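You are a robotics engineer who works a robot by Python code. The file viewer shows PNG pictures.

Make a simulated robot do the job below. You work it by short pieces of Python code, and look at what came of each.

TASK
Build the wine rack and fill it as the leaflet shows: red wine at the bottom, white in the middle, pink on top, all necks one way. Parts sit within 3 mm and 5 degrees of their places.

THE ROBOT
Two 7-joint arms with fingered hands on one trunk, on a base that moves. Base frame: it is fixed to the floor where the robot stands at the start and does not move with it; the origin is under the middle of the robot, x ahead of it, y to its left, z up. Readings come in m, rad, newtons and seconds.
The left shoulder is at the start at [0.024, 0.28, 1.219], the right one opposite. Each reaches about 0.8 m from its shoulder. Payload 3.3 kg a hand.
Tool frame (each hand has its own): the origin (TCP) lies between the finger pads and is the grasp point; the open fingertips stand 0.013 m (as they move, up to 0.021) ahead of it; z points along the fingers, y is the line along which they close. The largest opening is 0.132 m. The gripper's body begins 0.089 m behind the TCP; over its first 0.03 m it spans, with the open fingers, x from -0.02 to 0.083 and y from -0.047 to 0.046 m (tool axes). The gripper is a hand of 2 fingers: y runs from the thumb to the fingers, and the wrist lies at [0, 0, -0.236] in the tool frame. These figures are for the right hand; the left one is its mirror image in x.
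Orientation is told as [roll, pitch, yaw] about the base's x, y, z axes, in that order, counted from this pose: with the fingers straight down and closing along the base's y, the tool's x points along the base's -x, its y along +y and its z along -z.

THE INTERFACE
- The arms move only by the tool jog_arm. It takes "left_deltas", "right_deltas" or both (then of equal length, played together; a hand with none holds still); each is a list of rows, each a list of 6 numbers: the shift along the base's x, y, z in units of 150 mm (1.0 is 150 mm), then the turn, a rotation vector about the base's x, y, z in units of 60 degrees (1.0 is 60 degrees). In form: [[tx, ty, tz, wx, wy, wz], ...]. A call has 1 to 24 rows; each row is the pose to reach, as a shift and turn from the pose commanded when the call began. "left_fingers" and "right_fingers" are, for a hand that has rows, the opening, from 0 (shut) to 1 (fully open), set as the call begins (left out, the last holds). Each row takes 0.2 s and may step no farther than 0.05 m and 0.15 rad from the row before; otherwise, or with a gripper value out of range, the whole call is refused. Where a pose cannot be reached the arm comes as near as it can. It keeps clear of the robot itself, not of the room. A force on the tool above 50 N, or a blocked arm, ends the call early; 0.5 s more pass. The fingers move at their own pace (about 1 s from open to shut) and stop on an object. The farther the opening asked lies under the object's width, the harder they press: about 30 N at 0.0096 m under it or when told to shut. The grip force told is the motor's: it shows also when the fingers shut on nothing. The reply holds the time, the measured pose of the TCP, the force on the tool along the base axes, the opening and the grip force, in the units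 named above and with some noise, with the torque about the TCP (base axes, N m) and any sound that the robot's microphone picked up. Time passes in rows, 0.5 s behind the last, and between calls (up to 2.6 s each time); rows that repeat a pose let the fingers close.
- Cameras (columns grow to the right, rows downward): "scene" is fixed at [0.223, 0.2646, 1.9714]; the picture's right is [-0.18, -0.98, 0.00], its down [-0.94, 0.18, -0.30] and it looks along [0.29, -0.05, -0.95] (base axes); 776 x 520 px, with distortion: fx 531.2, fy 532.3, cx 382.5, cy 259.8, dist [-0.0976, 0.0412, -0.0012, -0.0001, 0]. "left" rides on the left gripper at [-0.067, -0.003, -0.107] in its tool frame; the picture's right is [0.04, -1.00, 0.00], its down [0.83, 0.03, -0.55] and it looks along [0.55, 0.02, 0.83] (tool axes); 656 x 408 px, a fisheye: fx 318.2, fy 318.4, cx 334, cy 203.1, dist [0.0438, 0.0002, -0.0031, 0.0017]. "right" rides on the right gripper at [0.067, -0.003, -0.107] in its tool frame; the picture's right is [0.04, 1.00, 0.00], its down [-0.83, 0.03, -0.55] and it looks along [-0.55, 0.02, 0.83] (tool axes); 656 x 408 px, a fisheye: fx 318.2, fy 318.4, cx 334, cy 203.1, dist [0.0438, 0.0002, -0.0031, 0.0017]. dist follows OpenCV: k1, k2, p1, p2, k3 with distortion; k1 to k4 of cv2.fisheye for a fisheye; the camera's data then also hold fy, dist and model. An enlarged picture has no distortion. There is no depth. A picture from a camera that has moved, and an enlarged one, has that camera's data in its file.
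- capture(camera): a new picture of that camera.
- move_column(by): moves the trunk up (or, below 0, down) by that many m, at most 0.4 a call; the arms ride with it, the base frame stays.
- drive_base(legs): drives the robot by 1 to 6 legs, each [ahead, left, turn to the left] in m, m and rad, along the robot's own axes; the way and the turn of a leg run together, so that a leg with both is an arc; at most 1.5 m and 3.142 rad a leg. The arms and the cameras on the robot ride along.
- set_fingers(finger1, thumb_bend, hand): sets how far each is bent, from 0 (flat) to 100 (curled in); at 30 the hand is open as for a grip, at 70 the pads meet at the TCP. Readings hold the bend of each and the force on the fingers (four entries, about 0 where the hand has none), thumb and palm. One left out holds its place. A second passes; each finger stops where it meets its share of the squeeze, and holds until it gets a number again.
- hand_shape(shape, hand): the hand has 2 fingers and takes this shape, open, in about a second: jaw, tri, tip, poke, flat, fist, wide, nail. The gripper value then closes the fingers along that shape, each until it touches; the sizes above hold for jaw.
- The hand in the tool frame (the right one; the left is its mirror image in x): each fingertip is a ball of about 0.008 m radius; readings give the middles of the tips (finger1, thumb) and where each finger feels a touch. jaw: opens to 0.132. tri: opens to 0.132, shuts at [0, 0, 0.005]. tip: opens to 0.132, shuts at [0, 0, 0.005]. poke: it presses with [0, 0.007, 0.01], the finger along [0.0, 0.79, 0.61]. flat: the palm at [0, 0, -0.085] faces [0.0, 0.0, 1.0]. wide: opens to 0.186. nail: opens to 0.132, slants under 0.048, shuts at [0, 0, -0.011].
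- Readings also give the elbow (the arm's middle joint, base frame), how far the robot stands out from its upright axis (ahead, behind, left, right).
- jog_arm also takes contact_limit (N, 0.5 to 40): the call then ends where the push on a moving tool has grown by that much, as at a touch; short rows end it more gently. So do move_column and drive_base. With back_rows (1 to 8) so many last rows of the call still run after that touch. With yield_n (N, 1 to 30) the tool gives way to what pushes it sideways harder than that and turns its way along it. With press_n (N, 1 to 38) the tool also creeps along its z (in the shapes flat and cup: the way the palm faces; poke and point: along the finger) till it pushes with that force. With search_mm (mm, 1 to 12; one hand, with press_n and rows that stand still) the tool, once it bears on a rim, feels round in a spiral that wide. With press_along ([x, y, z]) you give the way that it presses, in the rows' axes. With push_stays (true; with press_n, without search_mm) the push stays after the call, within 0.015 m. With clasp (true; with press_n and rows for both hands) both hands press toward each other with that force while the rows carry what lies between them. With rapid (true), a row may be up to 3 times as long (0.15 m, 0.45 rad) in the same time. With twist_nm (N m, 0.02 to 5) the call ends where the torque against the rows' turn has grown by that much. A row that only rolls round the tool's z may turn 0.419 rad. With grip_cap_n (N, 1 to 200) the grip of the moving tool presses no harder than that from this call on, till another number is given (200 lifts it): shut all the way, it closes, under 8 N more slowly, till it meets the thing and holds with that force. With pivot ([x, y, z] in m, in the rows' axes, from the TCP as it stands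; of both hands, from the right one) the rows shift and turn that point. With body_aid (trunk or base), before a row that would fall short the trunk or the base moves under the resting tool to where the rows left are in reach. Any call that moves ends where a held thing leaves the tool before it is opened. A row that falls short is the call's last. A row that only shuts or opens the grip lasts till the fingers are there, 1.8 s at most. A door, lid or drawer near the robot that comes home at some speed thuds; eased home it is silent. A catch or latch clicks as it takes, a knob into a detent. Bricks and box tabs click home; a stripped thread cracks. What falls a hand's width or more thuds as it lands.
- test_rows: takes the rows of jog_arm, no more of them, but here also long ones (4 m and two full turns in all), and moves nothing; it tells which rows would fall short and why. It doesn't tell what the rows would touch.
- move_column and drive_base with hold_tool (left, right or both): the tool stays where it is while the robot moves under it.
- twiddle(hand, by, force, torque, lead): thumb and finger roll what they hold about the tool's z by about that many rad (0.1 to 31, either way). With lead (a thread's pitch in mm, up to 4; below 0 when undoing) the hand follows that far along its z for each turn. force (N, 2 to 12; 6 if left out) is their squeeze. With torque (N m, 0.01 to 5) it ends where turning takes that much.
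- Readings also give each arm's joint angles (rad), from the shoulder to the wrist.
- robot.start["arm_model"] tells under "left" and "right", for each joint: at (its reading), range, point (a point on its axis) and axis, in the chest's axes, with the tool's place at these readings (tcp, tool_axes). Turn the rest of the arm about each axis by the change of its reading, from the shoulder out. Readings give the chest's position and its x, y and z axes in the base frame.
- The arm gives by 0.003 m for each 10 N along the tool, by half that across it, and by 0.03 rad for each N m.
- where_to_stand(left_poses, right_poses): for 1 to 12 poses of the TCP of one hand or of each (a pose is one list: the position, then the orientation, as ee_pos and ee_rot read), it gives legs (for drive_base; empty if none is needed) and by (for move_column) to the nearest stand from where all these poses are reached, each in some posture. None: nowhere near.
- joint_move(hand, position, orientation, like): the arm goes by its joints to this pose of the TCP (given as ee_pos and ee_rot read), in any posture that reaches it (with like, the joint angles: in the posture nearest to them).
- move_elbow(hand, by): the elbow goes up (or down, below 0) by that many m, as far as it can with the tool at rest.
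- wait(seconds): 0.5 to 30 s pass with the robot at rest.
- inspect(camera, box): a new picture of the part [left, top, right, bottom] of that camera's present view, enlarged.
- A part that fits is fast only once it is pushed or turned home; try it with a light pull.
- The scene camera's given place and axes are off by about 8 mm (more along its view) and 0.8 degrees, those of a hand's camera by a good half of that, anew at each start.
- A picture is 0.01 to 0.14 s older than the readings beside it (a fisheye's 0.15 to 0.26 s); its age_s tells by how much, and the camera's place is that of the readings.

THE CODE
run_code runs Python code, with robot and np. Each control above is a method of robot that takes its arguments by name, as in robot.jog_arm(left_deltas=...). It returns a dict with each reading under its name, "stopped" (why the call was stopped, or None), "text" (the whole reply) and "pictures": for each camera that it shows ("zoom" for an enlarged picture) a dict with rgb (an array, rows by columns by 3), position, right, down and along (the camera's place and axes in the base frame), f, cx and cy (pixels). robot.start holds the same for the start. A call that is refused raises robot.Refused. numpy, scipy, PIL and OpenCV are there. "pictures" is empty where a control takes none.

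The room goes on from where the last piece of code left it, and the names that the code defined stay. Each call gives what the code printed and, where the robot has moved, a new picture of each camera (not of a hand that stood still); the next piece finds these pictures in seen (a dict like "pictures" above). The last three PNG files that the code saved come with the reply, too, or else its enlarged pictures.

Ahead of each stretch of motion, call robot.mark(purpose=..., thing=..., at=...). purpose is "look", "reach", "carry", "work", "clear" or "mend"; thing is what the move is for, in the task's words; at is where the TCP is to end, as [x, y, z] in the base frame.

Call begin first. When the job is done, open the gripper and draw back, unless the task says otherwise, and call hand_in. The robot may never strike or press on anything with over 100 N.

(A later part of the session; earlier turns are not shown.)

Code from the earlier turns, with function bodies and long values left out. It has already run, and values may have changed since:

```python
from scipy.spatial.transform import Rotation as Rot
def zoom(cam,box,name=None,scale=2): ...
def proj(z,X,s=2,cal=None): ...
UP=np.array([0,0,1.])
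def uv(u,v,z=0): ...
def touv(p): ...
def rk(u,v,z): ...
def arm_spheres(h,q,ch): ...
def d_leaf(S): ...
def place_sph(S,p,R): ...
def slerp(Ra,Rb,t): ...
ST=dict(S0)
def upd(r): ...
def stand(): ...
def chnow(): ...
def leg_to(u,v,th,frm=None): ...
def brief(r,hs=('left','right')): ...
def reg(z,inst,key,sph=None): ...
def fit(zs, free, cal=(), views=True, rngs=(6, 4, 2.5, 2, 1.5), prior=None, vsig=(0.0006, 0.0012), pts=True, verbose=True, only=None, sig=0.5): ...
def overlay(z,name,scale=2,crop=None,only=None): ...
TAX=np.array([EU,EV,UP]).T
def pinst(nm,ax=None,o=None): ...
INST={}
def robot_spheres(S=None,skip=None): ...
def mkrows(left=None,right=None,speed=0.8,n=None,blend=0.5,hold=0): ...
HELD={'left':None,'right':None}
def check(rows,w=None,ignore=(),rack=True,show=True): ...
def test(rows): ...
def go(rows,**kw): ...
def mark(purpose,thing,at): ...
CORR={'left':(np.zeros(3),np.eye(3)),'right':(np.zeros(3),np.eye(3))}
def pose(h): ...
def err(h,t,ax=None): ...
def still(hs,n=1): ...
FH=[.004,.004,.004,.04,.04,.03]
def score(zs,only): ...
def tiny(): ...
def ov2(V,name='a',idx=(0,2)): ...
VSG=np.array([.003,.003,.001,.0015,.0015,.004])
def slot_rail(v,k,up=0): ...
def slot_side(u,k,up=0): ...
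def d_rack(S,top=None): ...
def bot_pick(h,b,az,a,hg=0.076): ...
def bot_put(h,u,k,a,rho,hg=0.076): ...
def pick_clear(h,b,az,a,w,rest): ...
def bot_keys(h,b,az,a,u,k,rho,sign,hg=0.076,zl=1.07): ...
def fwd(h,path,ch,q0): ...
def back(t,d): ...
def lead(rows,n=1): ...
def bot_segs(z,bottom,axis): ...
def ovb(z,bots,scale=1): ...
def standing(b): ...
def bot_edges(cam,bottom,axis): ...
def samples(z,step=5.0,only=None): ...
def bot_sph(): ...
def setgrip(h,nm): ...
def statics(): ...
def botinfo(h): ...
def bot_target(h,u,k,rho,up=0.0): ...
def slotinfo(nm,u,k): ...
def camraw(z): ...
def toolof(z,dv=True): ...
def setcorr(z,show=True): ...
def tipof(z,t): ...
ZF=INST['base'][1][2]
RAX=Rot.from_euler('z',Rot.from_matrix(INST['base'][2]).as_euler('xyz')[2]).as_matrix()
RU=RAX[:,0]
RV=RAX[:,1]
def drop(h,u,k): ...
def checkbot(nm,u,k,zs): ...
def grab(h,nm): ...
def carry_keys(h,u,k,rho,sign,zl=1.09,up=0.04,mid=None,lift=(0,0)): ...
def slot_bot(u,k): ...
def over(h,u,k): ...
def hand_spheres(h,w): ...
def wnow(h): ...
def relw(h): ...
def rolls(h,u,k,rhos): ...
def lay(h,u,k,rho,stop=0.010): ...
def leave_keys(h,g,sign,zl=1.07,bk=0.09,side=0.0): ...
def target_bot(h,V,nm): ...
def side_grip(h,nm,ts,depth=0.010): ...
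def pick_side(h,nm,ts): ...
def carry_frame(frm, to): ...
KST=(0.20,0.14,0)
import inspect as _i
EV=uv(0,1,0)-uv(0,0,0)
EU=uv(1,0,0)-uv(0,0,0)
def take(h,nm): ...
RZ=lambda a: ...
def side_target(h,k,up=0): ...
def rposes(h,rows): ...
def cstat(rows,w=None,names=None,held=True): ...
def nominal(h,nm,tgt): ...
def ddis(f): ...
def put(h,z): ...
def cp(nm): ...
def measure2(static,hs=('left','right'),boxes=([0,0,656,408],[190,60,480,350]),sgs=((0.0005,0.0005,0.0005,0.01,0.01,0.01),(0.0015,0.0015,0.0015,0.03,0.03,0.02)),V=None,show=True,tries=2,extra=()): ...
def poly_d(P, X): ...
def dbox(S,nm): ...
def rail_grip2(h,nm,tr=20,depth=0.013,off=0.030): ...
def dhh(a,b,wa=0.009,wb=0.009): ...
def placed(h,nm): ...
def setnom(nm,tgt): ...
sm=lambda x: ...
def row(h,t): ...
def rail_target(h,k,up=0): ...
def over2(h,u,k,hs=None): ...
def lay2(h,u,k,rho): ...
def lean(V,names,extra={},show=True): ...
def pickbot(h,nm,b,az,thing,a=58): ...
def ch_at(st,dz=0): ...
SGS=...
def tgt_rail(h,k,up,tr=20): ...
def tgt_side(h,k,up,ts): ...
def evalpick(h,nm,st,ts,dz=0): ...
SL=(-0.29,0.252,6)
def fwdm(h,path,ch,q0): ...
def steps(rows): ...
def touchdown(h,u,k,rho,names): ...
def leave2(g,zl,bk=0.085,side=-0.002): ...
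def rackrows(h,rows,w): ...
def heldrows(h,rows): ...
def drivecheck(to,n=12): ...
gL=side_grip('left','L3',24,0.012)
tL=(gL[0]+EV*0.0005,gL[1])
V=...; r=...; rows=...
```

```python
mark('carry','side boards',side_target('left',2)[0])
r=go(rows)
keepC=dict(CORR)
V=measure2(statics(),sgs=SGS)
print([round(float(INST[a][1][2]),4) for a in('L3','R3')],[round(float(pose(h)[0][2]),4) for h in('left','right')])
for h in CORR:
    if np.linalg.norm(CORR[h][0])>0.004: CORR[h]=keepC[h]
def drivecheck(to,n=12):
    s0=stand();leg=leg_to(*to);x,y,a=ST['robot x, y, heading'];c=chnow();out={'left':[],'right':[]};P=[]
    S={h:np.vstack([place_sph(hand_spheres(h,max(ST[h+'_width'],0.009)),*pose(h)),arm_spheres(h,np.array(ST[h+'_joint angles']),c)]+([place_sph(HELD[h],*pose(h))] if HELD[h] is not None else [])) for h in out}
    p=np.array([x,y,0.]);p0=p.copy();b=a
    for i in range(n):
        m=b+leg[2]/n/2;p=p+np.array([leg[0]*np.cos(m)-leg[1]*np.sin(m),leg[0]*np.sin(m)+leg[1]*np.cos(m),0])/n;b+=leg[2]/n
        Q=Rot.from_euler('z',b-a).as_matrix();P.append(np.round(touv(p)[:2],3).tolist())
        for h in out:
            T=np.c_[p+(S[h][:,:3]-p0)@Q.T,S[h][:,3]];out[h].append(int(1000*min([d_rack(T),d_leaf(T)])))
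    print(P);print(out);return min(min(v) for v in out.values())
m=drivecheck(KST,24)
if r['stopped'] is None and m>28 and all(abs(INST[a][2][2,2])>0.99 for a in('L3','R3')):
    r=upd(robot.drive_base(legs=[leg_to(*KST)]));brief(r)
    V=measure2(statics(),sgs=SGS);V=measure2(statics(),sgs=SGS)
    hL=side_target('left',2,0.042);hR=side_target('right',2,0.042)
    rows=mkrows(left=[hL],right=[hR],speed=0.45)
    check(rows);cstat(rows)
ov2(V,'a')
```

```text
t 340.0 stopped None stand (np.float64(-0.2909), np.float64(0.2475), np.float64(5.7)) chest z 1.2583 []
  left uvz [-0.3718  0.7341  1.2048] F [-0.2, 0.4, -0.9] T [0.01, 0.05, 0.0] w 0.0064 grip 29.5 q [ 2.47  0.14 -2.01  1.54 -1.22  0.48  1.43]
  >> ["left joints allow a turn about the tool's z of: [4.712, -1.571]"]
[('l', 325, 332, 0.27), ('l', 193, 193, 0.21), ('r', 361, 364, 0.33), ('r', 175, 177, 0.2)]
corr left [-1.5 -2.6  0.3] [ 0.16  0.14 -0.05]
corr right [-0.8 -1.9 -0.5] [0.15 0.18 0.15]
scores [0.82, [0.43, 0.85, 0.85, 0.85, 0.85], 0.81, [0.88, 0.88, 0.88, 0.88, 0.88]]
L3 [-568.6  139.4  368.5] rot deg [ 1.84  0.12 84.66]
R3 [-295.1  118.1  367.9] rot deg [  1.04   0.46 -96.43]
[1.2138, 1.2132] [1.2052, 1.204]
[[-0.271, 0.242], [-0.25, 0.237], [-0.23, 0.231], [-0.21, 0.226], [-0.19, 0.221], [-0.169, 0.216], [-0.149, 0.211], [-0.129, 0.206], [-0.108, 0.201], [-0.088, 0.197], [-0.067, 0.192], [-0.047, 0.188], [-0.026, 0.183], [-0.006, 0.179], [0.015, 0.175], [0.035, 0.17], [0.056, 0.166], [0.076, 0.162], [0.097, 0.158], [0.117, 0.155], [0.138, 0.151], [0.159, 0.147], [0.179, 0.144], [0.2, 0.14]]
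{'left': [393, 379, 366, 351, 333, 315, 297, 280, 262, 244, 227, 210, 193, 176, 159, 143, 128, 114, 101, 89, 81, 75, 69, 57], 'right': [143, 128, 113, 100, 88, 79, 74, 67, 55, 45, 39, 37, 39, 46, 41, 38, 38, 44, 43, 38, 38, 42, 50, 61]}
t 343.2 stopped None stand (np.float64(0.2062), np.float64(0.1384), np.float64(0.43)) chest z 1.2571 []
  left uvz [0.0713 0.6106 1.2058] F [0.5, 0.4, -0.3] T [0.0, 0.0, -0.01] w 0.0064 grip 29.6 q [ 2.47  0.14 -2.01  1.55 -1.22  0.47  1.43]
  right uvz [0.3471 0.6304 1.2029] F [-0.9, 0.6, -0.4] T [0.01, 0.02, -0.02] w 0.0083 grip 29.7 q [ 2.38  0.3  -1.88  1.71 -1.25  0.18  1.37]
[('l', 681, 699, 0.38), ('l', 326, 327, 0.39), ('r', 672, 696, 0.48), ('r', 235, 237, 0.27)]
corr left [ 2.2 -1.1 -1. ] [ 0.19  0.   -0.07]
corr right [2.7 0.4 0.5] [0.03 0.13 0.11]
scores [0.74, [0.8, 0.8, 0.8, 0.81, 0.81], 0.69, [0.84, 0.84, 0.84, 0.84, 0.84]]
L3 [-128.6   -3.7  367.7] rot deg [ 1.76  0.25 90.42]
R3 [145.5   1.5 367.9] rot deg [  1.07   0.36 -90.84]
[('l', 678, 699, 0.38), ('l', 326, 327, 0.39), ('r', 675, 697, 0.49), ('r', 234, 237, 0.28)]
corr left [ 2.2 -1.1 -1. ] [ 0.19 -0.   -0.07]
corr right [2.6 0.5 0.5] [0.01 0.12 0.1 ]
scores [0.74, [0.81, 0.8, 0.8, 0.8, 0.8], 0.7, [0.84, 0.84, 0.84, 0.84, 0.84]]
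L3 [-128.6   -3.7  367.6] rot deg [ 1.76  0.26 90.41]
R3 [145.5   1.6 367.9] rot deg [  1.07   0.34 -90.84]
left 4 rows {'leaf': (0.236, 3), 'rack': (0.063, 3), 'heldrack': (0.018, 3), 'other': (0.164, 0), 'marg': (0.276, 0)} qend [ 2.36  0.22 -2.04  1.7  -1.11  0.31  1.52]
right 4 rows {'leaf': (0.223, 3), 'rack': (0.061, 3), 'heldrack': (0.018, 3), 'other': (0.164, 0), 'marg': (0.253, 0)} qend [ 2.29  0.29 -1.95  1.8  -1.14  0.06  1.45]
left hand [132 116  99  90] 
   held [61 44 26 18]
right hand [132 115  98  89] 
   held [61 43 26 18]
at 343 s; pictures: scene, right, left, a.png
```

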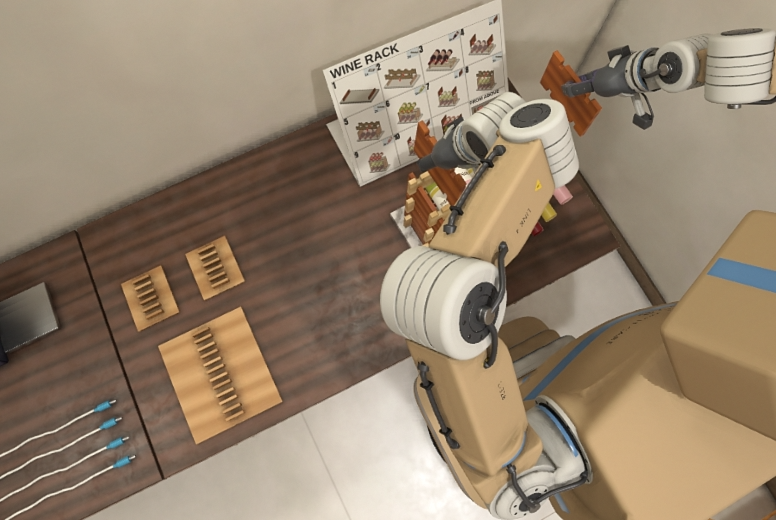

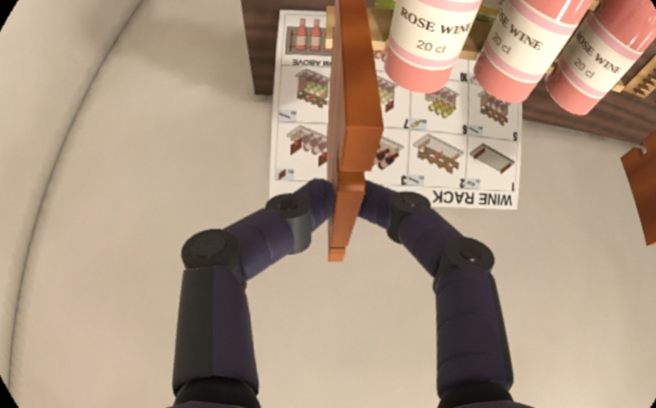

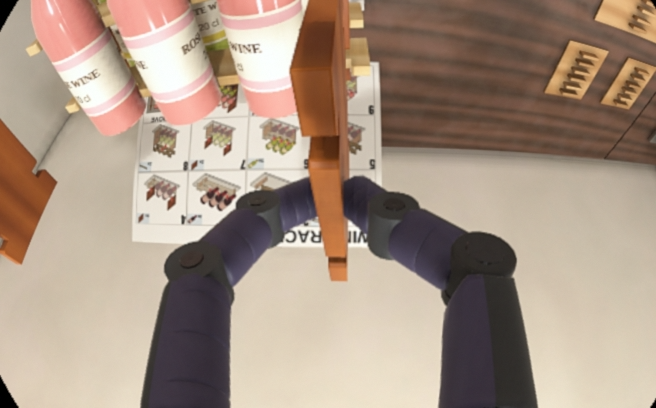

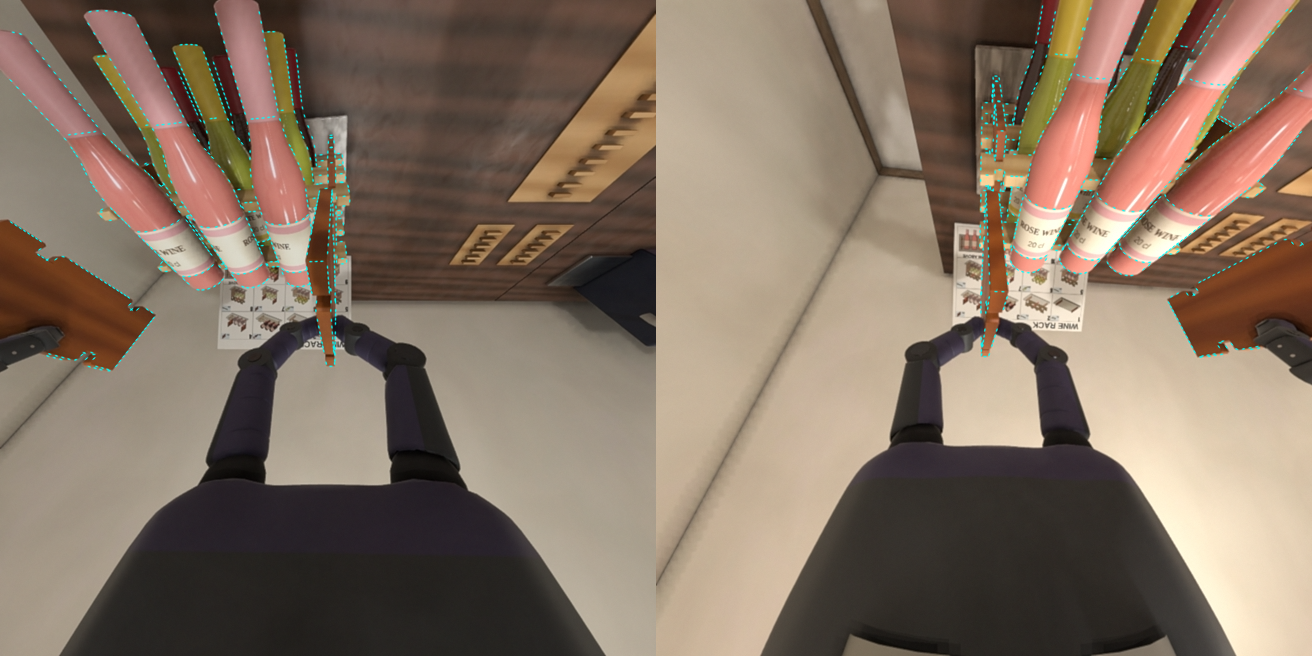

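```python
mark('carry','side boards',side_target('left',2)[0])
r=go(rows)
V=measure2(statics(),sgs=SGS)
keep,res=lean(V,['r2','r3'],{'L3':FH,'R3':FH})
ov2(V,'a',idx=(1,3))
for a in keep: INST[a]=keep[a]
```

```text
t 345.2 stopped None stand (np.float64(0.2058), np.float64(0.1385), np.float64(0.43)) chest z 1.2571 []
  left uvz [0.07   0.6166 1.1478] F [-0.3, 0.5, -0.3] T [-0.01, -0.03, 0.0] w 0.0065 grip 30.1 q [ 2.35  0.23 -2.    1.7  -1.15  0.29  1.52]
  right uvz [0.3415 0.6312 1.1491] F [0.5, -0.4, -0.5] T [0.0, 0.0, 0.01] w 0.0082 grip 29.7 q [ 2.26  0.31 -1.89  1.82 -1.19  0.04  1.45]
  >> ["left joints allow a turn about the tool's z of: [4.712, -1.571]", "right joints allow a turn about the tool's z of: [1.571, -4.712]"]
[('l', 668, 692, 0.41), ('l', 356, 363, 0.4), ('r', 686, 708, 0.52), ('r', 309, 315, 0.43)]
corr left [-1.1 -1.9 -0.1] [ 0.18 -0.02 -0.09]
corr right [ 0.2 -0.6 -0.1] [0.   0.07 0.19]
scores [0.74, [0.77, 0.75, 0.75, 0.75, 0.75], 0.68, [0.84, 0.85, 0.85, 0.85, 0.85]]
L3 [-137.2    0.2  312. ] rot deg [-0.18  0.05 90.03]
R3 [133.9  -0.4 312.4] rot deg [ -0.02   0.34 -89.93]
[('l', 666, 690, 0.42), ('l', 355, 358, 0.35), ('r', 692, 715, 0.52), ('r', 323, 324, 0.4)]
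r2 [  0.3  38.3 205.9] rot deg [0.22 0.13 0.03]
r3 [  0.6 -38.3 206. ] rot deg [ 0.11 -0.   -0.12]
L3 [-136.9    0.2  312. ] rot deg [-0.11 -0.05 89.96]
R3 [133.8  -0.6 312.3] rot deg [ -0.02   0.37 -89.97]
at 345 s; pictures: scene, right, left, a.png
```

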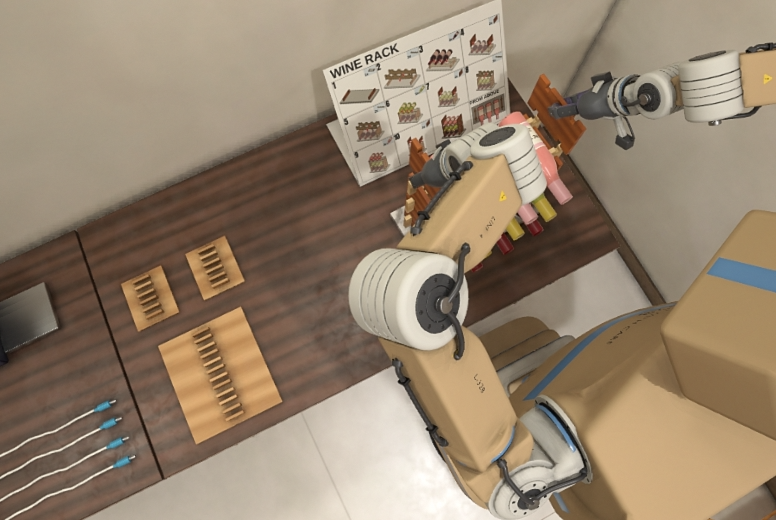

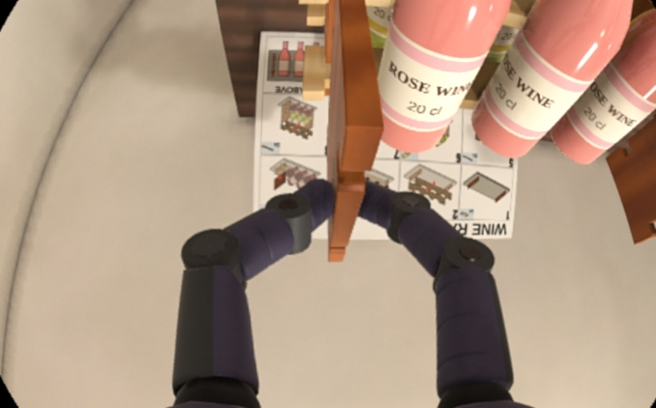

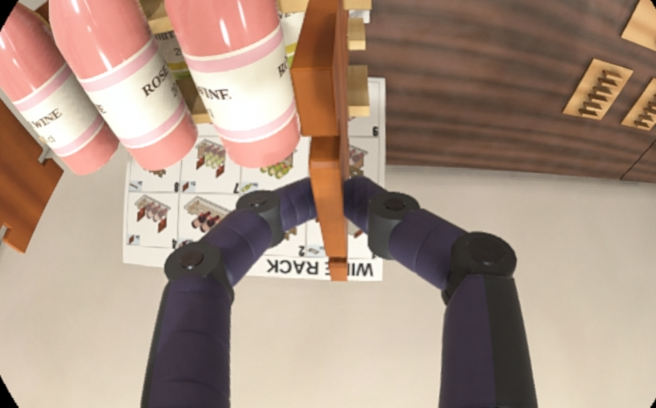

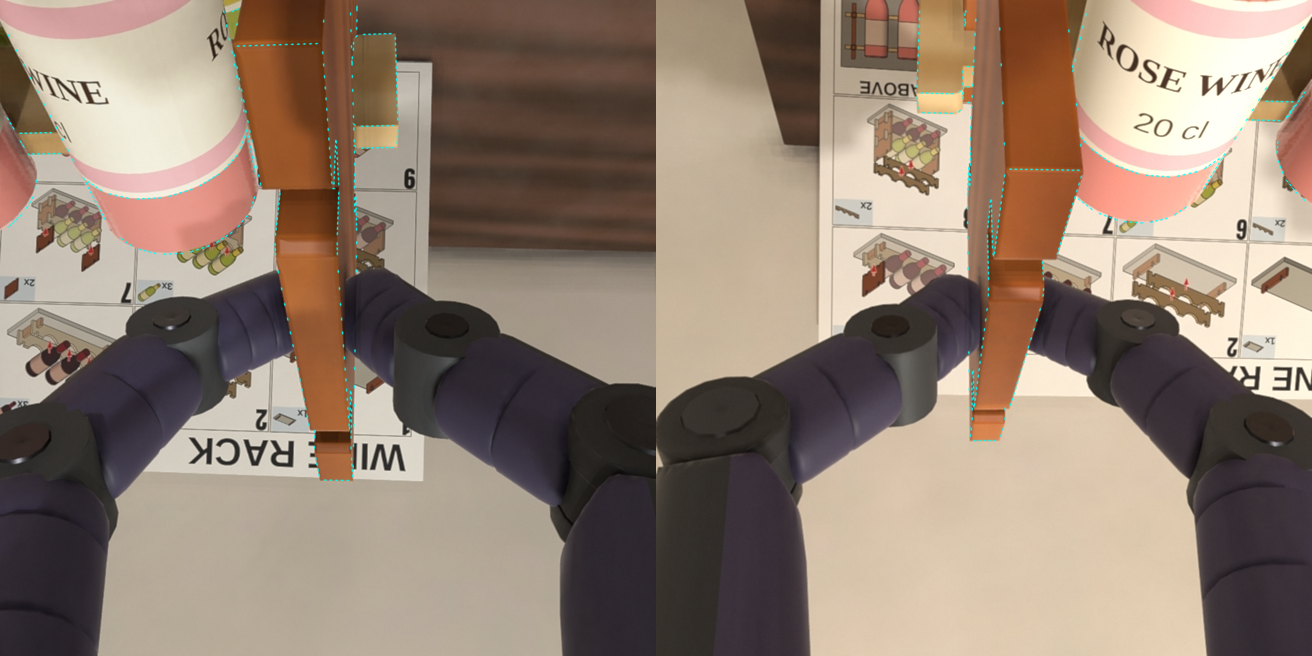

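```python
kl=[side_target('left',2,0.031),side_target('left',2,-0.0035)]
kr=[side_target('right',2,0.031),side_target('right',2,-0.0035)]
rows=mkrows(left=kl,right=kr,speed=0.4,n=5,hold=1)
mark('carry','side boards',kl[-1][0])
r=go(rows,contact_limit=8)
err('left',kl[-1],RAX);err('right',kr[-1],RAX)
V=measure2(statics(),sgs=SGS)
keep,res=lean(V,['r2','r3'],{'L3':FH,'R3':FH})
ov2(V,'a',idx=(1,3))
for a in keep: INST[a]=keep[a]
```

```text
t 347.9 stopped stopped in row 6 (left hand): the force on the tool changed by as much as was asked; the commanded pose now lies on the row's line, as far along as the tool got stand (np.float64(0.2058), np.float64(0.1385), np.float64(0.43)) chest z 1.2575 []
  left uvz [0.0669 0.616  1.1086] F [-0.1, 0.3, 2.0] T [0.02, 0.01, -0.01] w 0.0066 grip 30.0 q [ 2.27  0.22 -2.04  1.77 -1.09  0.18  1.58]
  right uvz [0.3391 0.6297 1.106 ] F [0.5, -0.5, 1.8] T [-0.04, -0.01, 0.01] w 0.0083 grip 29.5 q [ 2.19  0.3  -1.95  1.87 -1.13 -0.07  1.49]
  >> ["left joints allow a turn about the tool's z of: [4.712, -1.571]", "right joints allow a turn about the tool's z of: [1.571, -4.712]", "stopped in row 6 (left hand): the force on the tool changed by as much as was asked; the commanded pose now lies on the row's line, as far along as the tool got"]
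err left [-1.8  0.4  5.4] [ 0.35 -0.28  0.21]
err right [-1.  -0.8  3.3] [ 0.22 -0.07  0.06]
[('l', 676, 694, 0.52), ('l', 403, 421, 0.36), ('r', 649, 662, 0.61), ('r', 377, 387, 0.42)]
corr left [ 0.9 -2.5 -1.9] [ 0.09  0.13 -0.16]
corr right [ 0.3 -0.3  0. ] [0.14 0.01 0.24]
scores [0.72, [0.8, 0.8, 0.8, 0.8, 0.8], 0.67, [0.82, 0.82, 0.82, 0.82, 0.82]]
L3 [-134.9   -0.9  270.3] rot deg [-0.09 -0.21 90.08]
R3 [134.1  -1.1 270.5] rot deg [  0.71   0.02 -89.88]
[('l', 676, 694, 0.51), ('l', 408, 424, 0.31), ('r', 641, 661, 0.56), ('r', 382, 385, 0.44)]
r2 [  0.2  37.8 206.1] rot deg [0.3  0.02 0.02]
r3 [  0.2 -38.6 205.8] rot deg [ 0.09 -0.22 -0.02]
L3 [-134.7   -0.7  270.2] rot deg [-0.06 -0.2  90.07]
R3 [134.2  -1.1 270.3] rot deg [  0.7    0.14 -90.03]
at 348 s; pictures: scene, right, left, a.png
```

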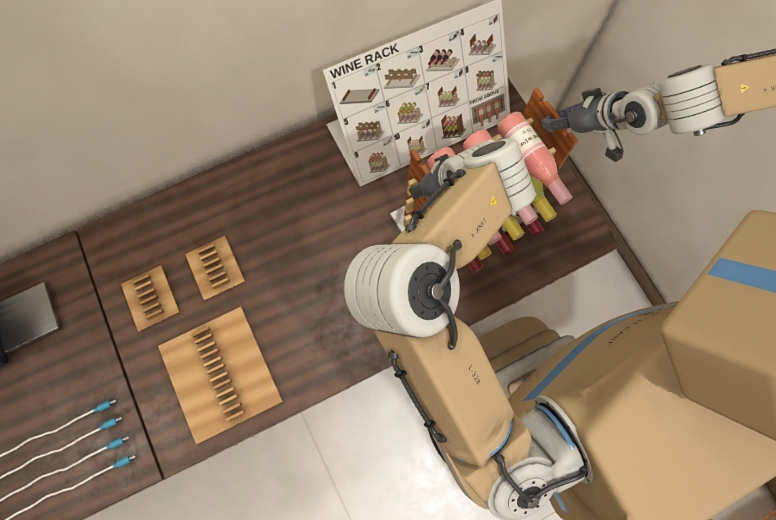

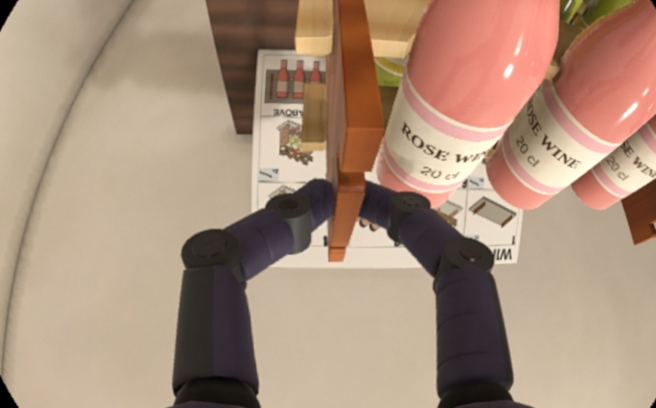

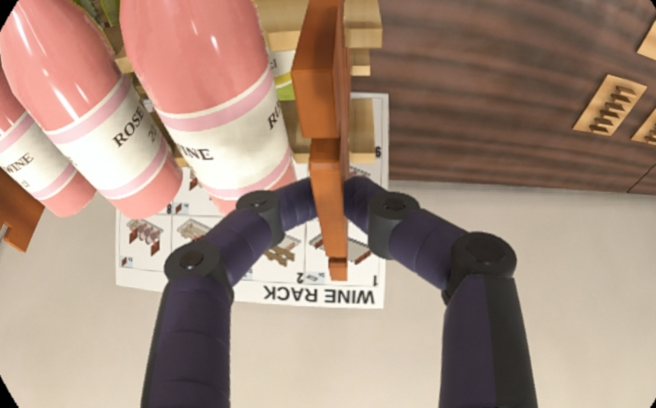

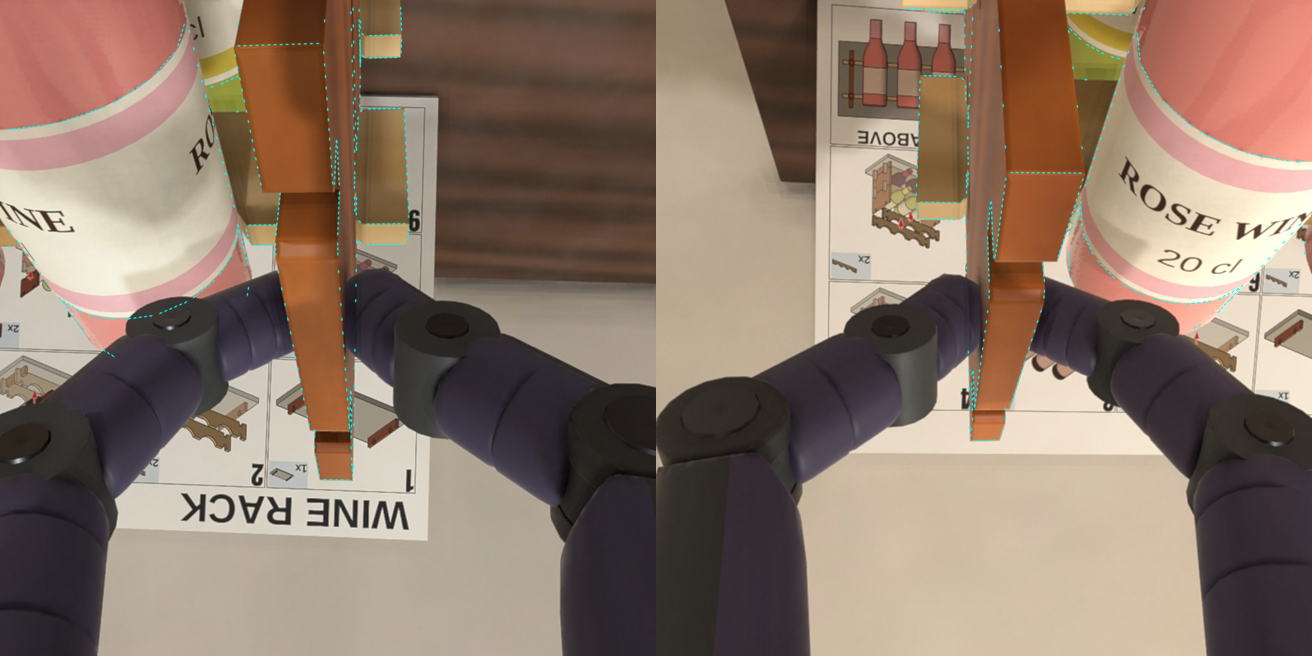

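```python
setnom('L3',slot_side(-0.135,2));setnom('R3',slot_side(0.135,2))
placed('left','L3');placed('right','R3')
pL=pose('left');pR=pose('right')
eL=(uv(-0.10,0.45,1.19),pL[1]);eR=(uv(0.49,0.46,1.19),pR[1])
kl=[(pL[0]+UP*0.05,pL[1]),(pL[0]+UP*0.08-EV*0.04-EU*0.04,pL[1]),eL]
kr=[(pR[0]+UP*0.05,pR[1]),(pR[0]+UP*0.08-EV*0.04+EU*0.04,pR[1]),eR]
rows=lead(mkrows(left=kl,right=kr,speed=0.6))
W={'left':0.046,'right':0.046}
check(rows,w=W);print(rackrows('left',rows,0.046),rackrows('right',rows,0.046));test(rows)
```

```text
left 14 rows {'leaf': (0.299, 0), 'rack': (0.017, 0), 'other': (0.159, 0), 'marg': (0.036, 13)} qend [ 2.85  0.95 -1.97  2.48 -1.36  0.53  1.55]
right 14 rows {'leaf': (0.283, 0), 'rack': (0.015, 0), 'other': (0.159, 0), 'marg': (-1.0, 11)} qend [ 2.8   0.97 -1.87  2.51 -1.31  0.38  1.58]
[17, 18, 21, 33, 46, 55, 64, 76, 94, 115, 139, 157, 170, 176] [15, 18, 19, 33, 45, 54, 59, 68, 84, 104, 126, 143, 156, 162]
test: right hand would fall short: row 12, 13, 14 (row 12: joint 4 at its end (1 is at the shoulder); short by 0.008 m and 0.0 rad; the last pose is in reach with the trunk moved by -0.05 m; with body_aid the robot looks for a place from which the rows are in reach)
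left fingertips at the last pose, as now bent (base frame): [[0.41, 0.214, 1.186], [0.404, 0.231, 1.186]]
right fingertips at the last pose, as now bent (base frame): [[0.579, -0.331, 1.186], [0.585, -0.349, 1.186]]
at 348 s; pictures: scene
```

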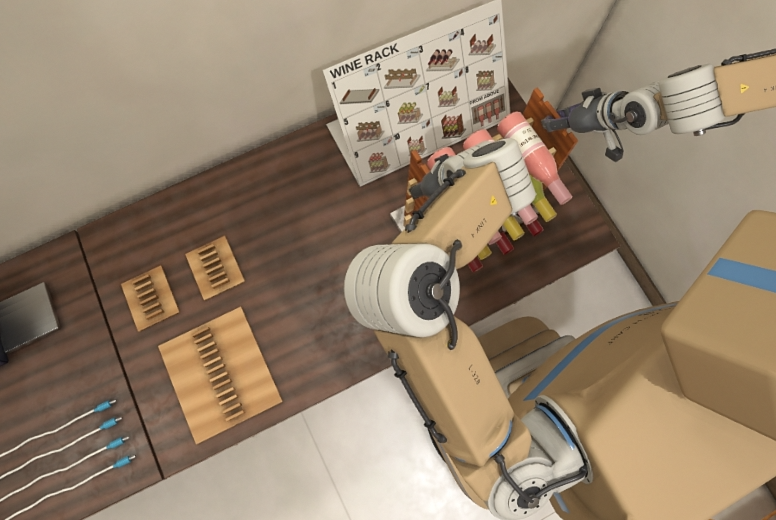

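```python
eL=(uv(-0.13,0.52,1.17),RZ(-40)@pL[1]);eR=(uv(0.52,0.53,1.17),RZ(40)@pR[1])
kl=[(pL[0]+UP*0.05,pL[1]),(pL[0]+UP*0.075-EV*0.02-EU*0.05,RZ(-8)@pL[1]),eL]
kr=[(pR[0]+UP*0.05,pR[1]),(pR[0]+UP*0.075-EV*0.02+EU*0.05,RZ(8)@pR[1]),eR]
rows=lead(mkrows(left=kl,right=kr,speed=0.6))
check(rows,w=W);a_=rackrows('left',rows,0.046);b_=rackrows('right',rows,0.046);print(a_,b_)
t_=robot.test_rows(**rows);print(t_['text'][:200])
if 'every row is in reach' in t_['text'] and min(a_+b_)>=14:
    mark('clear','side boards',eL[0])
    r=go(rows,left_fingers=0.35,right_fingers=0.35)
    print(touv(np.array(ST['right_elbow'])))
    V=measure2(statics())
    zK=reg(zoom('scene',[375,75,615,295]),statics(),'s',robot_spheres());overlay(zK,'k',1.6);ov2(V,'a')
```

```text
left 14 rows {'leaf': (0.299, 0), 'rack': (0.017, 0), 'other': (0.159, 0), 'marg': (0.208, 13)} qend [ 2.68  1.08 -2.19  2.   -1.26  0.53  0.33]
right 14 rows {'leaf': (0.283, 0), 'rack': (0.015, 0), 'other': (0.159, 0), 'marg': (0.277, 13)} qend [ 2.53  1.18 -2.03  2.04 -1.19  0.47  0.24]
[17, 18, 21, 32, 44, 53, 66, 82, 100, 120, 143, 161, 173, 180] [15, 18, 19, 33, 43, 51, 60, 72, 87, 105, 125, 142, 153, 159]
every row is in reach
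left fingertips at the last pose, as now bent (base frame): [[0.462, 0.262, 1.166], [0.468, 0.279, 1.166]]
right fingertips at the last pose, as now bent (base frame): [[0.649, -
t 352.0 stopped None stand (np.float64(0.2058), np.float64(0.1385), np.float64(0.43)) chest z 1.258 []
  left uvz [-0.1285  0.5184  1.1671] F [-0.4, -0.3, -0.6] T [-0.03, 0.01, 0.01] w 0.0472 grip 0.2 q [ 2.66  1.08 -2.16  2.01 -1.27  0.53  0.34]
  right uvz [0.519  0.5306 1.1694] F [0.6, -0.1, -0.4] T [0.01, -0.01, 0.03] w 0.0475 grip 0.0 q [ 2.47  1.2  -1.94  2.04 -1.24  0.46  0.24]
  >> ["left joints allow a turn about the tool's z of: [3.316, -2.618]", "right joints allow a turn about the tool's z of: [2.793, -3.142]"]
[0.7438 0.2468 1.3523]
[('l', 159, 166, 0.5), ('l', 594, 609, 0.41), ('r', 182, 188, 0.47), ('r', 617, 637, 0.44)]
corr left [-0.5 -1.1  0.4] [-0.02  0.18  0.01]
corr right [1.5 0.2 0.7] [0.02 0.05 0.26]
scores [0.75, 0.74]
at 352 s; pictures: scene, right, left, k.png, a.png
```

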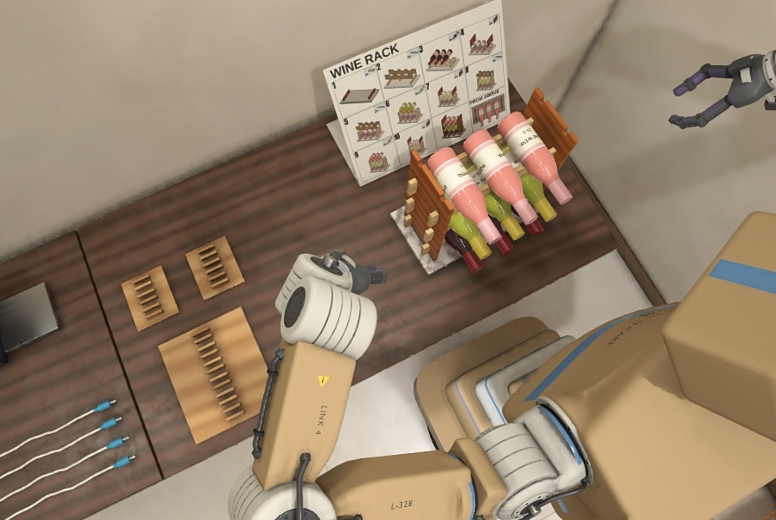

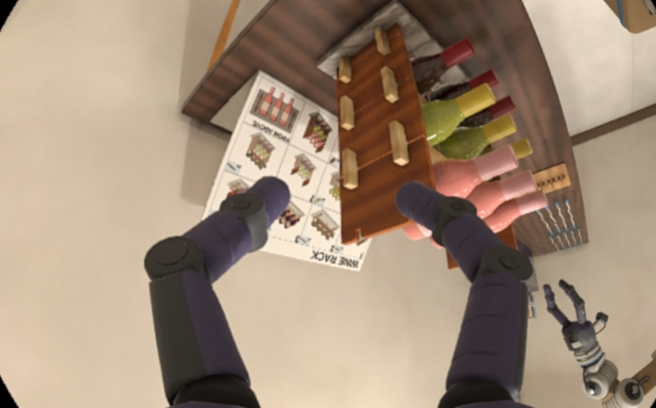

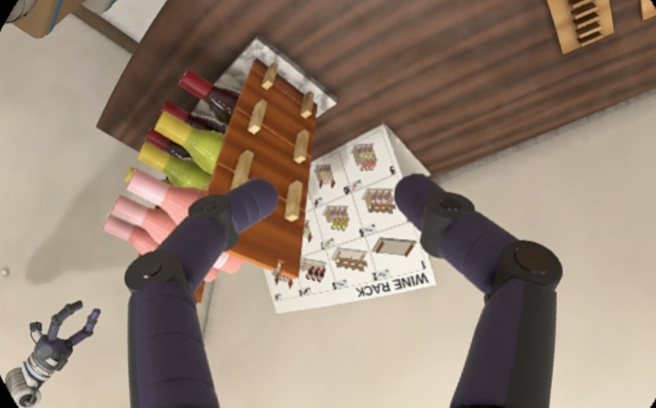

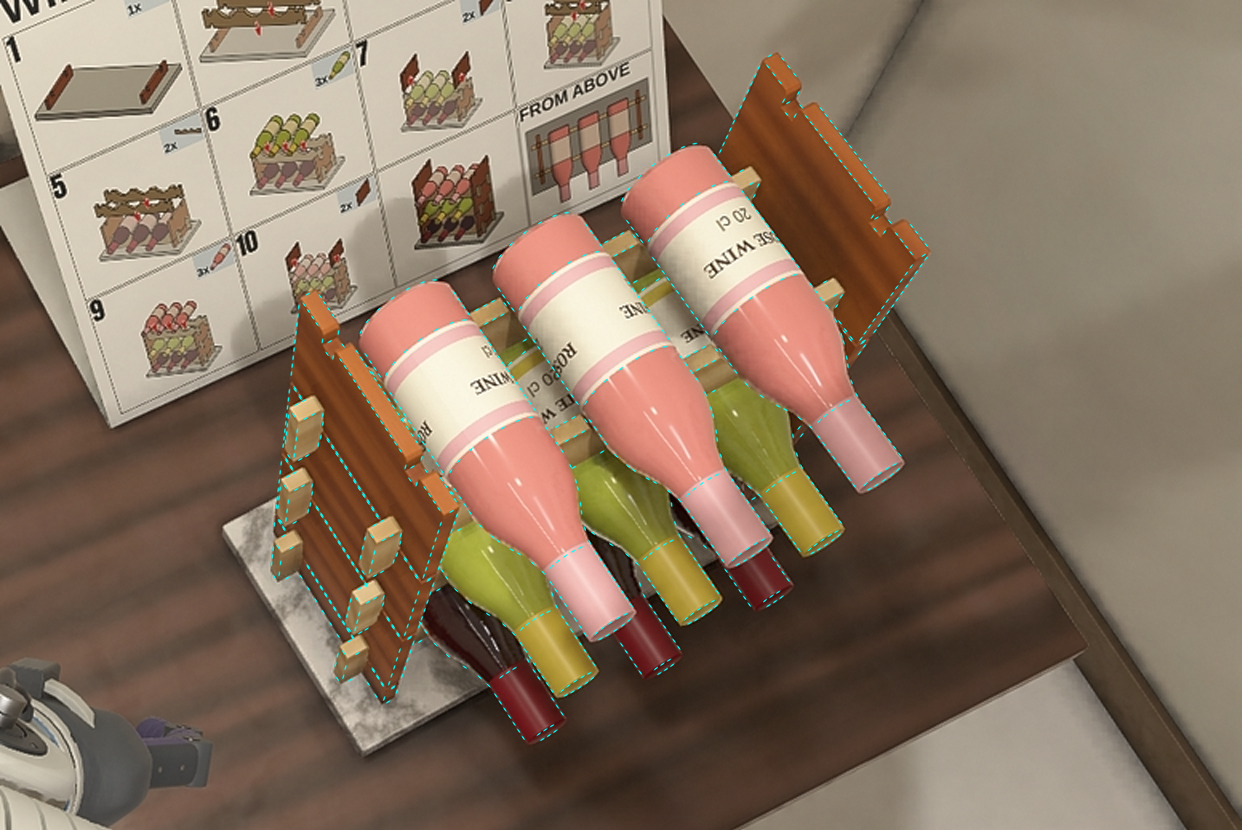

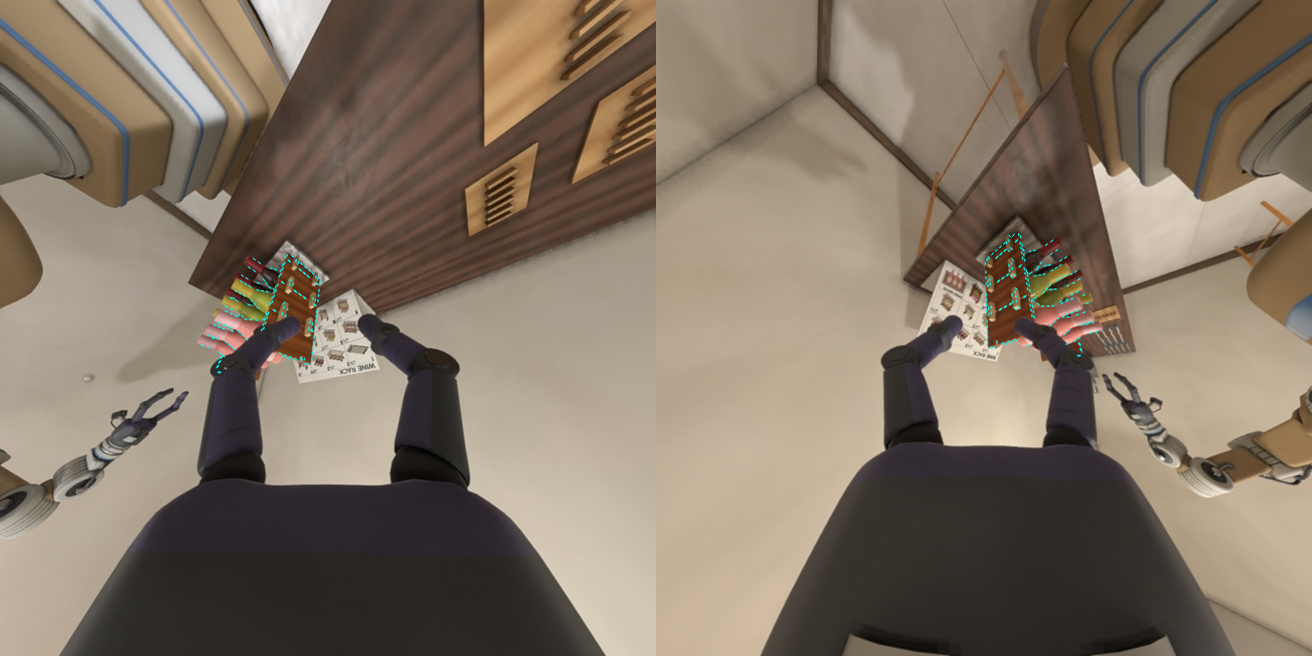

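```python
VL=measure2(statics(),hs=('left',),boxes=([0,0,656,408],[90,20,370,310]),show=False)
VR=measure2(statics(),hs=('right',),boxes=([0,0,656,408],[300,0,570,280]),show=False)
zK=reg(zoom('scene',[380,80,590,285]),statics(),'s',robot_spheres())
zs=VL+VR+[zK]
parts=['A','B','L1','R1','r4','r5','L2','R2','r2','r3','L3','R3']
bots={'redM':(-0.08,0),'redN':(0,0),'redR':(0.08,0),'whR':(-0.08,1),'whL':(0,1),'whFar':(0.08,1),'pinkL':(-0.08,2),'pinkR':(0,2),'pinkN':(0.08,2)}
fr={a:[0.003,0.003,0.002,0.02,0.02,0.02] for a in parts};fr.update({a:[.003,.003,.002,.02,.02,1e-4] for a in bots})
fit(zs,fr,views=True,vsig=VSG,rngs=(5,4,3,2,2))
for a in parts: pinst(a,RAX,rk(0,0,ZF))
for a,(u,k) in bots.items(): slotinfo(a,u,k)
ov2(zs,'a',idx=(1,3))
z=zoom('scene',[430,85,515,150],'leaf',1.5)
z=zoom('scene',[385,85,585,280],'rack',1.5)
```

```text
[('l', 156, 165, 0.45), ('l', 800, 845, 0.28), ('r', 187, 191, 0.42), ('r', 919, 964, 0.36), ('s', 1063, 1064, 0.27)]
A [ 0.1 38.2 25.9] rot deg [ 0.11 -0.05 -0.07]
B [ -0.  -38.1  26. ] rot deg [ 0.02 -0.19 -0.16]
L1 [-135.5   -0.1   90.1] rot deg [-0.79 -0.48 90.06]
R1 [134.2  -0.2  89.8] rot deg [  0.59  -0.27 -90.15]
r4 [  0.3  38.3 115.8] rot deg [ 0.02 -0.17 -0.2 ]
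r5 [  0.1 -37.8 115.6] rot deg [ 0.11 -0.16 -0.15]
L2 [-135.1   -0.1  179.8] rot deg [-0.4  -0.11 89.98]
R2 [134.7  -0.6 180.3] rot deg [ -0.12   0.12 -90.1 ]
r2 [  0.2  37.9 206. ] rot deg [ 0.26 -0.12 -0.17]
r3 [  0.  -38.2 206.1] rot deg [ 0.13 -0.08 -0.14]
L3 [-134.7    0.1  269.8] rot deg [-0.24 -0.3  90.08]
R3 [134.7  -0.3 270.2] rot deg [ -0.09   0.09 -90.04]
redM mid offset u,v,z [ 0.3 -0.   0.6] yaw -0.1 neck-up 0.0
redN mid offset u,v,z [-0.4 -0.8  0.7] yaw 0.1 neck-up 0.3
redR mid offset u,v,z [-0.5  2.8  2. ] yaw -0.4 neck-up -0.9
whR mid offset u,v,z [-0.4 -0.7  0.8] yaw -0.1 neck-up -0.2
whL mid offset u,v,z [-0.2  0.4 -0.6] yaw -0.2 neck-up 0.5
whFar mid offset u,v,z [-0.5  1.5  2.3] yaw 0.6 neck-up -1.8
pinkL mid offset u,v,z [ 0.2 -0.1  0.2] yaw -0.1 neck-up -0.0
pinkR mid offset u,v,z [-0.3 -1.6  0.6] yaw 0.1 neck-up -0.1
pinkN mid offset u,v,z [-0.2 -1.   0.9] yaw 0.1 neck-up -0.2
at 352 s; pictures: a.png, leaf.png, rack.png
```

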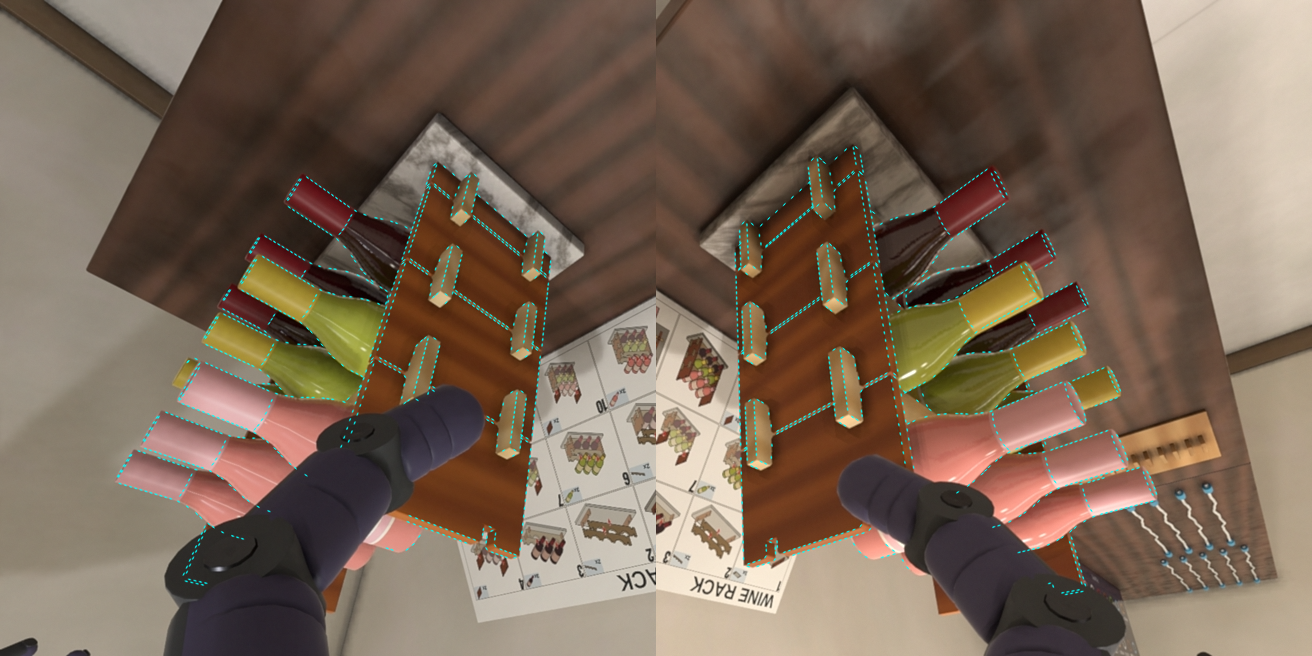

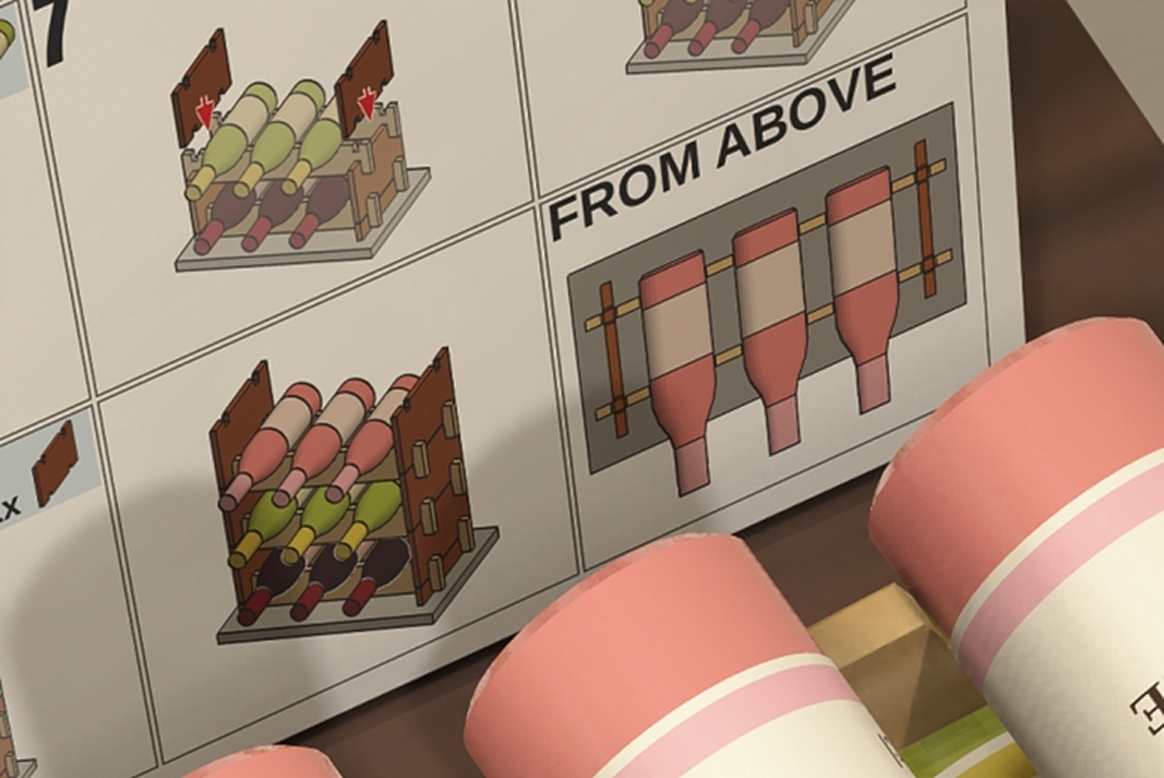

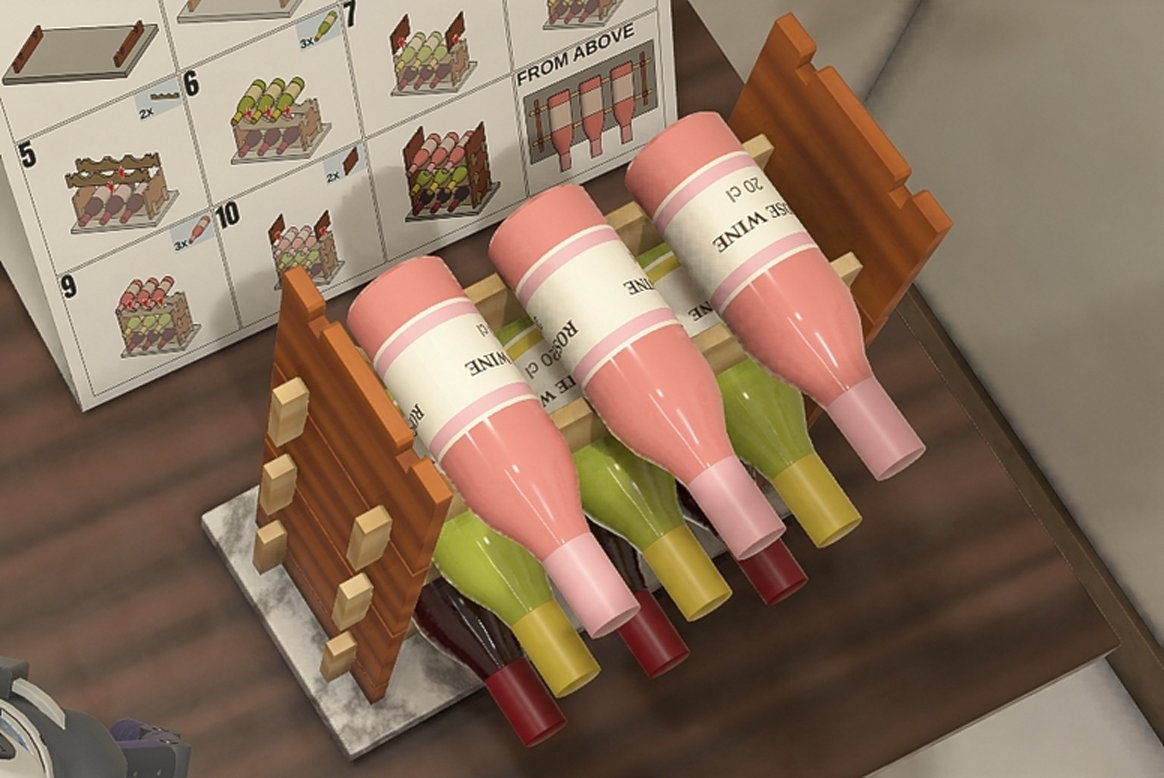

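```python
def boxof(cam,P,m=0.03):
    z=robot.capture(camera=cam)['pictures'][cam];return z
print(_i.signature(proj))
for a in parts:
    pass
nomi={'A':slot_rail(0.038,0),'B':slot_rail(-0.038,0),'r4':slot_rail(0.038,1),'r5':slot_rail(-0.038,1),'r2':slot_rail(0.038,2),'r3':slot_rail(-0.038,2)}
for k,(l,r_) in enumerate((('L1','R1'),('L2','R2'),('L3','R3'))): nomi[l]=slot_side(-0.135,k);nomi[r_]=slot_side(0.135,k)
for a in nomi: setnom(a,nomi[a])
def seat(a,dv=0,dz=0.0005):
    u,k=bots[a];b,d=slot_bot(u,k);INST[a]=['bottle',b+RV*dv+UP*dz,np.array([RU,np.cross(d,RU),d]).T]
saved={a:cp(a) for a in bots}
VR=measure2(statics(),hs=('right',),boxes=([300,0,570,280],[400,20,540,160]),show=False)
VL=measure2(statics(),hs=('left',),boxes=([90,20,370,310],[130,50,260,180]),show=False)
zS=reg(zoom('scene',[455,200,565,280]),statics(),'s',robot_spheres())
zs=VL+VR+[zS]
for a in('redM','redN','redR','whR','whL','pinkL','pinkR','pinkN'):
    best=[]
    for dv in np.arange(-3,4.1,0.25):
        seat(a,dv/1000);best.append((score(zs,[a]),dv,score([zS],[a]),score(VR,[a]),score(VL,[a])))
    B=np.array(best);print(a,'all',B[B[:,0].argmax(),1],'scene',B[B[:,2].argmax(),1],'right',B[B[:,3].argmax(),1],'left',B[B[:,4].argmax(),1],'score',B[:,0].max().round(2))
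    seat(a,B[B[:,0].argmax(),1]/1000)
overlay(zS,'s',1.5);ov2(zs,'a',idx=(1,3))
```

```text
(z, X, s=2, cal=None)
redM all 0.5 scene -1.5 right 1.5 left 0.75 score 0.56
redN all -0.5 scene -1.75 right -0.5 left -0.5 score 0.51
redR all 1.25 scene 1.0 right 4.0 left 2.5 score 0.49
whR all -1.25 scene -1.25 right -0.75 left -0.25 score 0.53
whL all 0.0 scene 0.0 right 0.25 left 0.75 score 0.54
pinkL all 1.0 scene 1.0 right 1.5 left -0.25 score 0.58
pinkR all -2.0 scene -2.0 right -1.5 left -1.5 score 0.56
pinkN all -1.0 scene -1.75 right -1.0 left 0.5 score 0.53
at 352 s; pictures: s.png, a.png
```

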